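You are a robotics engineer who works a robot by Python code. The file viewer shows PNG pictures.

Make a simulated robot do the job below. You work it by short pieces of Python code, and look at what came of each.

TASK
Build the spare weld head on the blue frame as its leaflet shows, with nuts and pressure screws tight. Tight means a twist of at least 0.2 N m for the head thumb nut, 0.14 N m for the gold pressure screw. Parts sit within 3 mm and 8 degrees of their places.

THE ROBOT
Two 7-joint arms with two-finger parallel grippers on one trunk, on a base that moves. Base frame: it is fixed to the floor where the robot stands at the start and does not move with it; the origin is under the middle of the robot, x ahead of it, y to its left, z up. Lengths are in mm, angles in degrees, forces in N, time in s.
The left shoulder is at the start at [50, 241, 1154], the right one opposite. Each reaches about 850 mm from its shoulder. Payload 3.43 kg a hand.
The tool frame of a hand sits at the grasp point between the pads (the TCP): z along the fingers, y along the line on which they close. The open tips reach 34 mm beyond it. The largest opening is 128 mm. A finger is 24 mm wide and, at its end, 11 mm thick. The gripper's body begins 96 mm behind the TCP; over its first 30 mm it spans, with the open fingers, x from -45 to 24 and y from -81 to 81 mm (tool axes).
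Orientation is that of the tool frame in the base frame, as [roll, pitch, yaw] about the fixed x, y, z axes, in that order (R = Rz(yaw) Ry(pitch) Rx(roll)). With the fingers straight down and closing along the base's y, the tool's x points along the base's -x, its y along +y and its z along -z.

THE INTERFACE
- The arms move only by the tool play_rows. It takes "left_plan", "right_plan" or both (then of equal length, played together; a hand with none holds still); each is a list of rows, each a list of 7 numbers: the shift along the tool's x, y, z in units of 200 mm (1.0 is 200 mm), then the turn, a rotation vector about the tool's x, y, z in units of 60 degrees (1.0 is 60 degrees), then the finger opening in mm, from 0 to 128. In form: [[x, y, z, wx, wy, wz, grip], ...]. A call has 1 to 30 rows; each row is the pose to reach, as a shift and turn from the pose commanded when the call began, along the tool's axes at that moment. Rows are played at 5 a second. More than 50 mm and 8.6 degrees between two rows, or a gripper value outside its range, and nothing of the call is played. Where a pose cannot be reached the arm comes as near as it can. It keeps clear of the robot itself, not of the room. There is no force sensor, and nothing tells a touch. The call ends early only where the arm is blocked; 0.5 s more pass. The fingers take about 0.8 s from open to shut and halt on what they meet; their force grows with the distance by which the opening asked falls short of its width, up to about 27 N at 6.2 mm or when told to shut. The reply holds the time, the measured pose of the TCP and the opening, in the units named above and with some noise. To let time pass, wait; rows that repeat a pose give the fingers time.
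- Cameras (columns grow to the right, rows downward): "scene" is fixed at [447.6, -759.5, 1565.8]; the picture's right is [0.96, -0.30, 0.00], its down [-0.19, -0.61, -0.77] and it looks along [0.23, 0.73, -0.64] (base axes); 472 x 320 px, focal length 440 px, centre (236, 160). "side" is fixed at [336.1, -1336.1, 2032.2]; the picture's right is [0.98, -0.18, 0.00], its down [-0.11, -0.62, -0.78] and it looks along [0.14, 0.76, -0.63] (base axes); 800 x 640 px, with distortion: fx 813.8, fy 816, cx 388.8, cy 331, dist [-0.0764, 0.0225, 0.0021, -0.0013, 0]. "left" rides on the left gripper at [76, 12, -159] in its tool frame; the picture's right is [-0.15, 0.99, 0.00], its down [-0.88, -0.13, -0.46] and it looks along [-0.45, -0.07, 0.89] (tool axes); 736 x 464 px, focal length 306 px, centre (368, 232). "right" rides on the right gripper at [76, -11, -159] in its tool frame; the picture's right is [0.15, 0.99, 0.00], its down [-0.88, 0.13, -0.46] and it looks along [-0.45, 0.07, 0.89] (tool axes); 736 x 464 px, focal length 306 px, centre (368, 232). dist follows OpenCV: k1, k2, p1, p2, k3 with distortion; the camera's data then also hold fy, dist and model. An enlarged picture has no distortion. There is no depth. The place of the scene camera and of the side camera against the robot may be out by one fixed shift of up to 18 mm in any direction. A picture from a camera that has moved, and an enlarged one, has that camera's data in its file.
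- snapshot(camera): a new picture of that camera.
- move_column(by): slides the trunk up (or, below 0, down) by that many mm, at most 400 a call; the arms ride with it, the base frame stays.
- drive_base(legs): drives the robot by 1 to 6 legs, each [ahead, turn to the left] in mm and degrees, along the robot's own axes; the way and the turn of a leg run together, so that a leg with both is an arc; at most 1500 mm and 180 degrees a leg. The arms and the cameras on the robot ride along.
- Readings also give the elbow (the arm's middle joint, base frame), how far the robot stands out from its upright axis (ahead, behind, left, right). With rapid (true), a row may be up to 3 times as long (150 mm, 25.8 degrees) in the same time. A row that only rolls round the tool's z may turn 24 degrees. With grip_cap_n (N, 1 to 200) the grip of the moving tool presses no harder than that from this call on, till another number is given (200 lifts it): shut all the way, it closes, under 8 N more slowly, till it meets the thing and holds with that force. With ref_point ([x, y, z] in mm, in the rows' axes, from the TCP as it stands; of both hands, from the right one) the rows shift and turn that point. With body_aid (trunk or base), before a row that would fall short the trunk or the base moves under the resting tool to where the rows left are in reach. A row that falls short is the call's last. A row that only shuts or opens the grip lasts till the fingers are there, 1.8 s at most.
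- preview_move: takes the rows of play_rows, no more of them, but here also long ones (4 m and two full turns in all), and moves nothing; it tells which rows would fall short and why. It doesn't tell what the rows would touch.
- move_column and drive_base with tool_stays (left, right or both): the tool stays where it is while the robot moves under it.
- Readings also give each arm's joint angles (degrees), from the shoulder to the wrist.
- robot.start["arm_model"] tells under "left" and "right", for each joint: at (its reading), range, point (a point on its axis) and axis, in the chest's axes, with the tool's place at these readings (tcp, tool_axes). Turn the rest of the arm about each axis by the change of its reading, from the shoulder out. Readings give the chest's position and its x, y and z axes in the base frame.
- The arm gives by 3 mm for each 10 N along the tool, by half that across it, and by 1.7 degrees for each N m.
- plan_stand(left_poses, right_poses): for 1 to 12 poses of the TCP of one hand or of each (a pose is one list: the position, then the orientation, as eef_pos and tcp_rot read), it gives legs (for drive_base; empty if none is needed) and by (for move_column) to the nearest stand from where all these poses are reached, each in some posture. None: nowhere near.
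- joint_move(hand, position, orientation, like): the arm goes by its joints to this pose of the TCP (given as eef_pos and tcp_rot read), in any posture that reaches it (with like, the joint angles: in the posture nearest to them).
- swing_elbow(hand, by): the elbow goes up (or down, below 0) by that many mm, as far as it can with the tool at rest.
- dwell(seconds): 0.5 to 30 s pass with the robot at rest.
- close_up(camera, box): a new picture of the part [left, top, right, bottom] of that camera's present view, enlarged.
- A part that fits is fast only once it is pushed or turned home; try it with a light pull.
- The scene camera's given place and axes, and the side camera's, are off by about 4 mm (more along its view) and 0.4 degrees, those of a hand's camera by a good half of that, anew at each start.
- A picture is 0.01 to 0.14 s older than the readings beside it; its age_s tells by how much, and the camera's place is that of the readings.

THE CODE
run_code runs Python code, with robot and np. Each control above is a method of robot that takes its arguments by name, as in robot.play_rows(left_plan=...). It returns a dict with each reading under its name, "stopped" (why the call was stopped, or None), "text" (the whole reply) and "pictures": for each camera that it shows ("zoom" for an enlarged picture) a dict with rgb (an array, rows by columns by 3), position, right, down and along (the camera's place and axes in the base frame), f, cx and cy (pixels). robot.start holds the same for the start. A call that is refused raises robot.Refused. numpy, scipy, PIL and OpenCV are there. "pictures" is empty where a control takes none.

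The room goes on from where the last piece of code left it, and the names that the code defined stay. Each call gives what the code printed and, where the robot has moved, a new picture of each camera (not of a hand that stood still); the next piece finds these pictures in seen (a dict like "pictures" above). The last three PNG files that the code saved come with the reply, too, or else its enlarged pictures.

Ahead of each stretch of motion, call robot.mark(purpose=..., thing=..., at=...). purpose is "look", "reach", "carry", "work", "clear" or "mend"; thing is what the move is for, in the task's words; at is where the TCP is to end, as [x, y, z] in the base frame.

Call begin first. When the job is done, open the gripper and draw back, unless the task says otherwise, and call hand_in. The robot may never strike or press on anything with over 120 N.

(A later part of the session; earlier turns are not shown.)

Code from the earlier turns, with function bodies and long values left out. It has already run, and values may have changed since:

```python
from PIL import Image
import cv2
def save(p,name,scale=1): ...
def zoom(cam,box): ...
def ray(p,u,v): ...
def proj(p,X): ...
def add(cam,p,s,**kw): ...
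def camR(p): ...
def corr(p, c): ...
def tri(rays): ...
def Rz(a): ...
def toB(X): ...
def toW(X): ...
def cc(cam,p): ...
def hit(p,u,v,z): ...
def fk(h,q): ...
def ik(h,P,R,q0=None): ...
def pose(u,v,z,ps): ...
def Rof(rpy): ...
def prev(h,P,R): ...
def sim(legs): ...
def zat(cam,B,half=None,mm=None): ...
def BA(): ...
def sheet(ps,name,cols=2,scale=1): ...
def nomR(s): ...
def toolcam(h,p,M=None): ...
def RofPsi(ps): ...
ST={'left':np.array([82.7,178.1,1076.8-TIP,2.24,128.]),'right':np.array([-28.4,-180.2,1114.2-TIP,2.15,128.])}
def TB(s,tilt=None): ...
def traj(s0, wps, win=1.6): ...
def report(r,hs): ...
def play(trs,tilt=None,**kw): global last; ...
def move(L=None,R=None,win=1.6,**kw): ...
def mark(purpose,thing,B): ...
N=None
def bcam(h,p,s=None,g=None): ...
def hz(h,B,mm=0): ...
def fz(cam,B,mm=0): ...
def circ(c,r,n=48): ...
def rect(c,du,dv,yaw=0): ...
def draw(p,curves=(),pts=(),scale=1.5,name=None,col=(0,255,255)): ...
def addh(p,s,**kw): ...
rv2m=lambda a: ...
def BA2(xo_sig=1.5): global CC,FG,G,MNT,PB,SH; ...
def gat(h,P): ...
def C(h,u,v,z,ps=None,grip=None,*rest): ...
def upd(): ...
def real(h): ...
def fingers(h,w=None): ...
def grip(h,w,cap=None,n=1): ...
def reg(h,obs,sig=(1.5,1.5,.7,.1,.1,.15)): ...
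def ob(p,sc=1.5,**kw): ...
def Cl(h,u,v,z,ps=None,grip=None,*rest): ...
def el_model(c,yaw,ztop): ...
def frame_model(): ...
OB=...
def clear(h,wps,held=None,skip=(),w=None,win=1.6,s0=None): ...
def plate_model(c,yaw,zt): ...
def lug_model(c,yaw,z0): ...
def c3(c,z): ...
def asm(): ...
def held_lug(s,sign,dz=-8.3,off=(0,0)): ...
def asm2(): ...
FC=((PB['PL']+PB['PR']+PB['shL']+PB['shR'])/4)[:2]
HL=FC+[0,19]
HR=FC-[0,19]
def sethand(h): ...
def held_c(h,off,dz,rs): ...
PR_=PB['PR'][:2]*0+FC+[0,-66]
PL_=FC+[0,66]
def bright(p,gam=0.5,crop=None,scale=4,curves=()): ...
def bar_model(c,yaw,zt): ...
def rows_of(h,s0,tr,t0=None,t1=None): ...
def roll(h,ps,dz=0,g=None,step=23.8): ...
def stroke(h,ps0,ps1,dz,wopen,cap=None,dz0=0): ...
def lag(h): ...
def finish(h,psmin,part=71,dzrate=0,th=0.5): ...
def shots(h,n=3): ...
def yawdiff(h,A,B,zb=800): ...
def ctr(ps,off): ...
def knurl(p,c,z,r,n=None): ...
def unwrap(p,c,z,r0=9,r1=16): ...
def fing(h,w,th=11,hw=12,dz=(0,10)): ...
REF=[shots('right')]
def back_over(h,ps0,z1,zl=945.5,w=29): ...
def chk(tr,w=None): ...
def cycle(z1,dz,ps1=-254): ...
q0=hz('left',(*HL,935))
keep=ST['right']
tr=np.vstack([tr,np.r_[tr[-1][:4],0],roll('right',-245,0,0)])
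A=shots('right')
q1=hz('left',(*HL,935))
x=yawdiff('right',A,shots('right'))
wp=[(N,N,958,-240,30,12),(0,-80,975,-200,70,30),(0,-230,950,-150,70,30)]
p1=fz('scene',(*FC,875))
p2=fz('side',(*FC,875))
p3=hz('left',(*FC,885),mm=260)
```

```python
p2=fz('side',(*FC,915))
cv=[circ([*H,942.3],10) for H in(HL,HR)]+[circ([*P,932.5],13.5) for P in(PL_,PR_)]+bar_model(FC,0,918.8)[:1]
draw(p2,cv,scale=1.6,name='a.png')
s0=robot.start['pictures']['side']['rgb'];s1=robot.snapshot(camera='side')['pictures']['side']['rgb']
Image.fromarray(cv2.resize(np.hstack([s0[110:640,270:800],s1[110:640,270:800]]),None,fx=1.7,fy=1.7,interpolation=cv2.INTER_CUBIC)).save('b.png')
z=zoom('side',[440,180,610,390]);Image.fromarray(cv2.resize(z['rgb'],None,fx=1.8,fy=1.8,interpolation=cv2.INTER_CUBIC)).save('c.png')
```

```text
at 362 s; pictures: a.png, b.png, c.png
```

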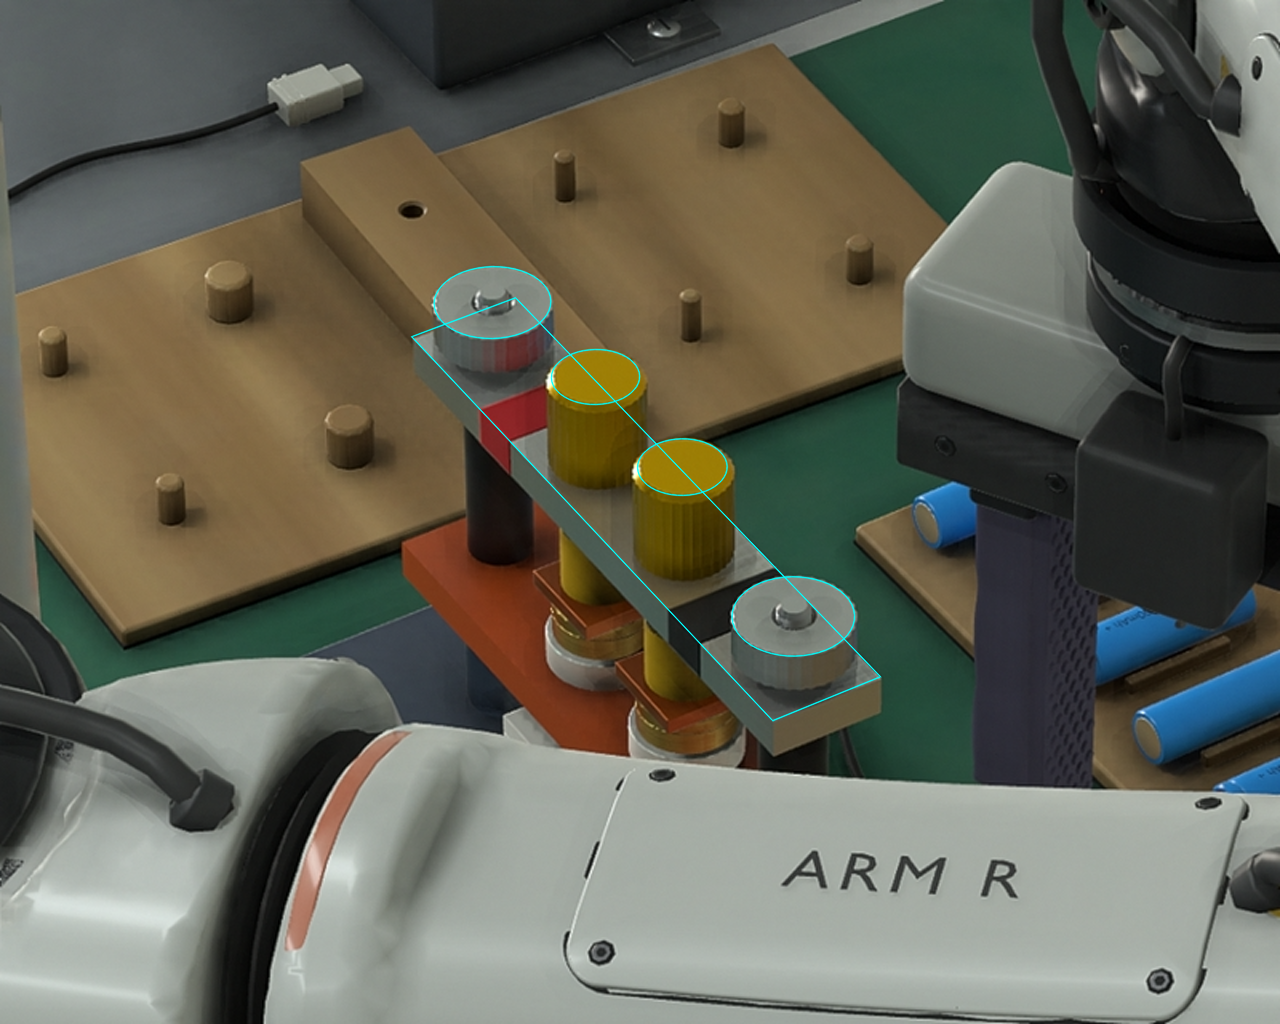

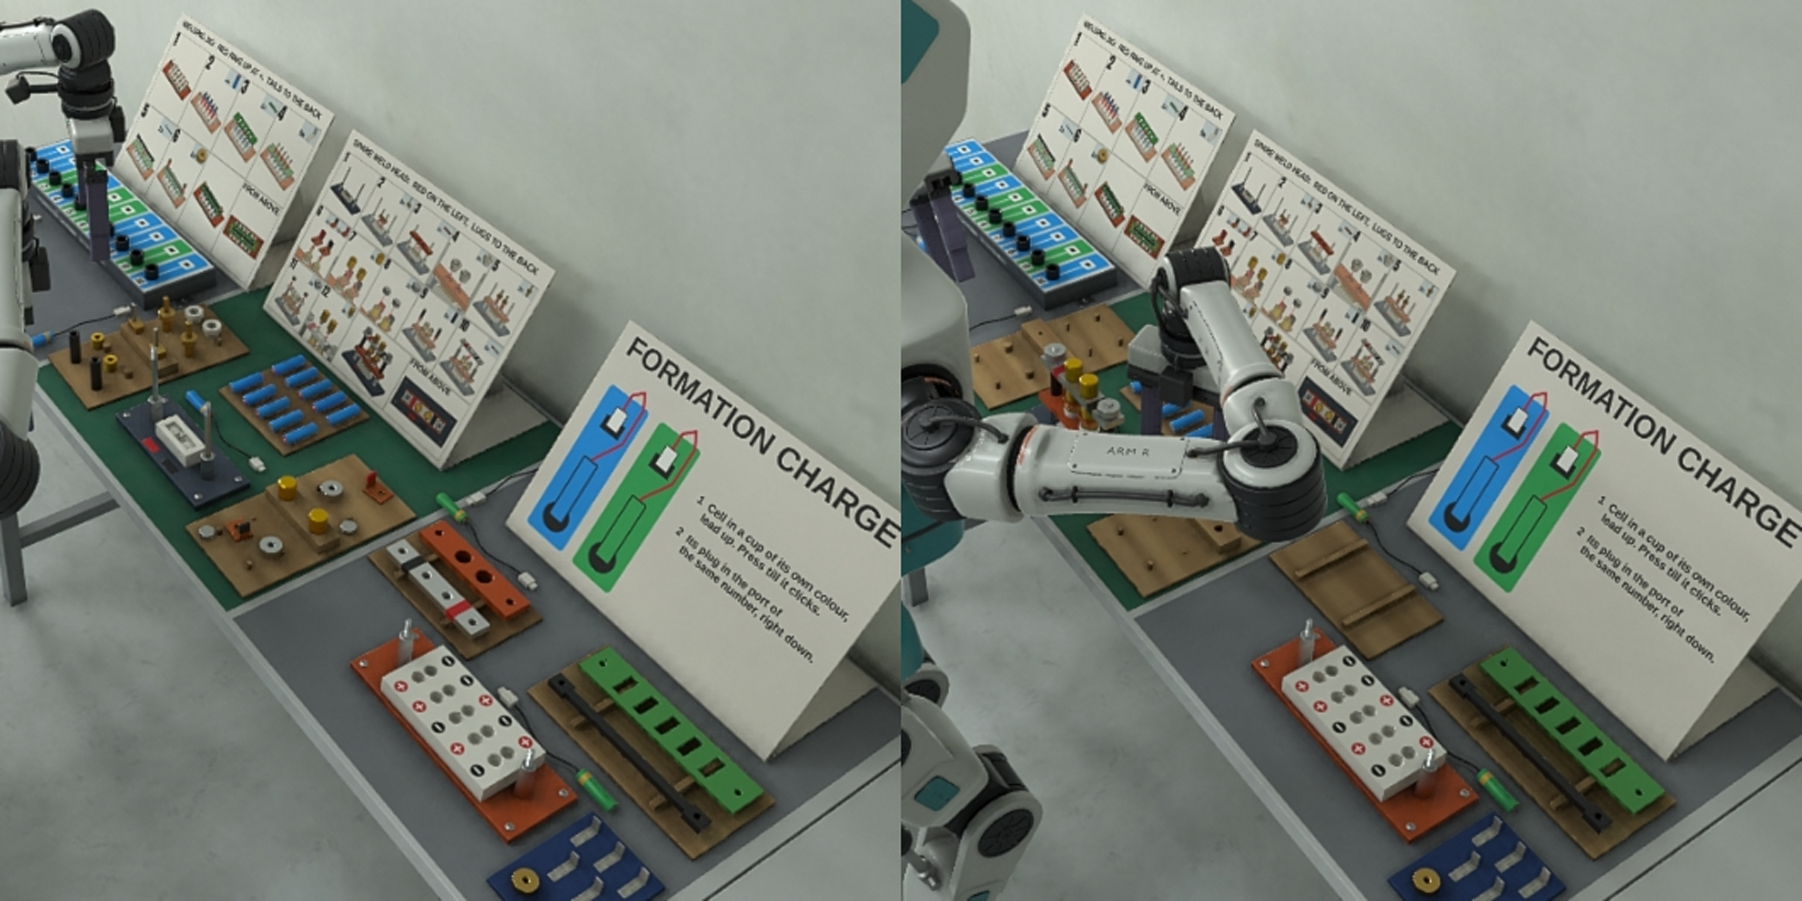

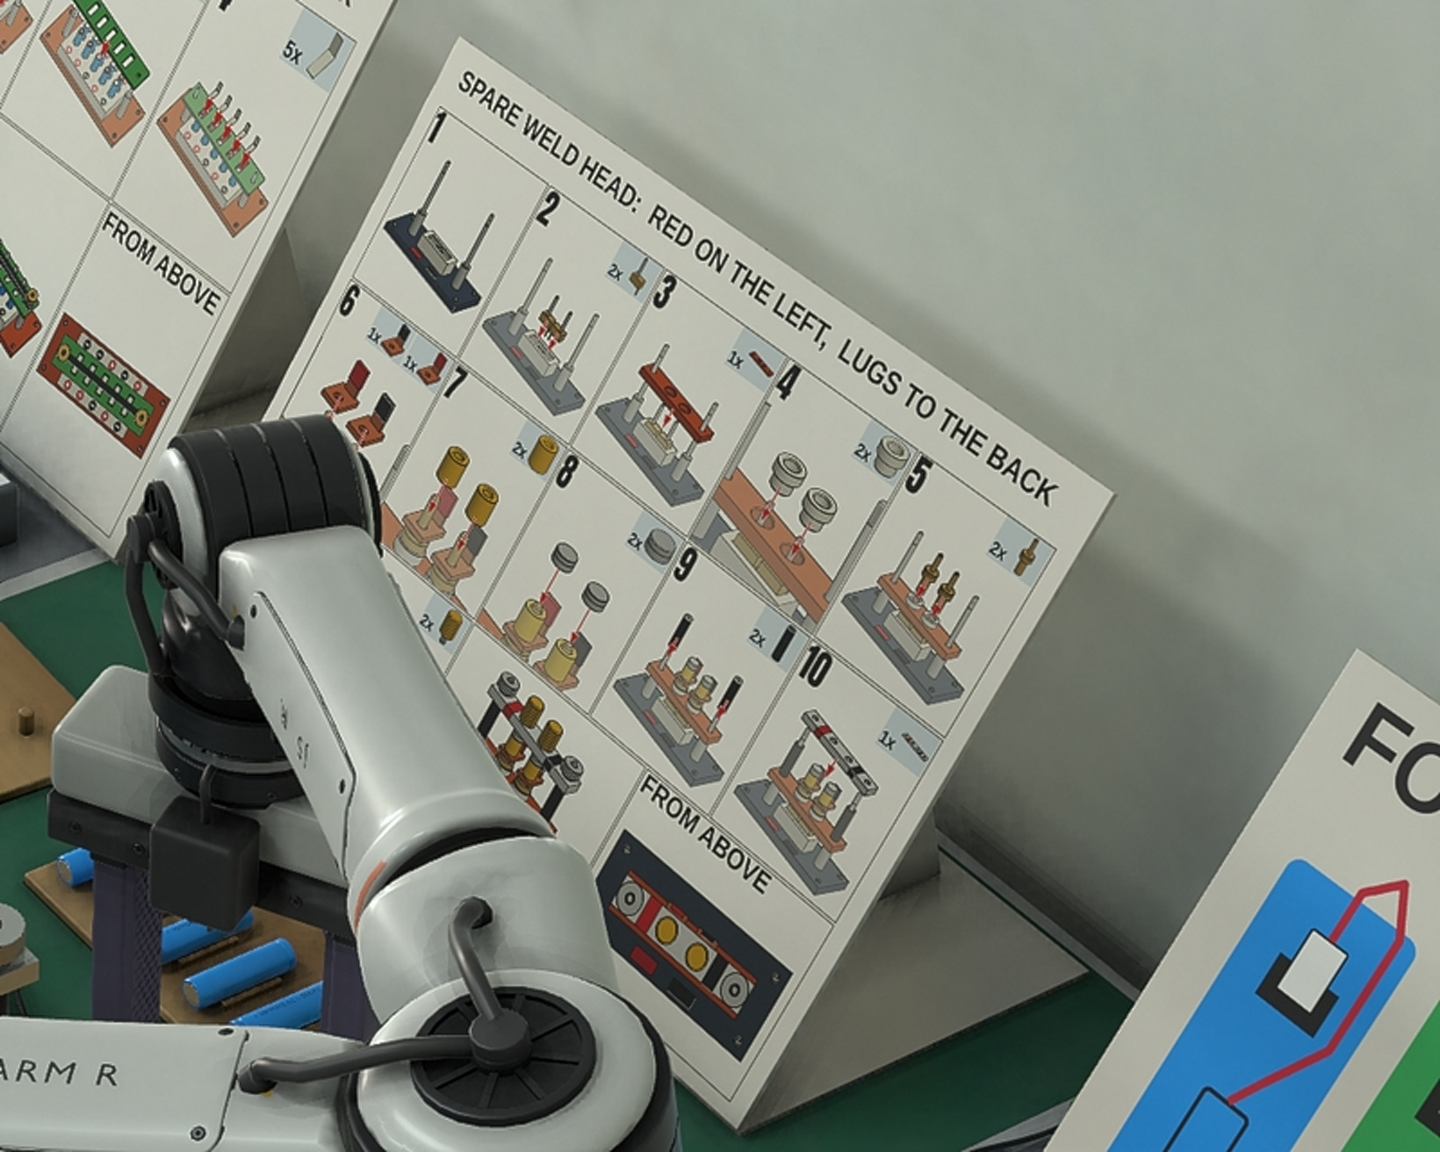

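Request:
hand_in()

```text
Handed in.
```

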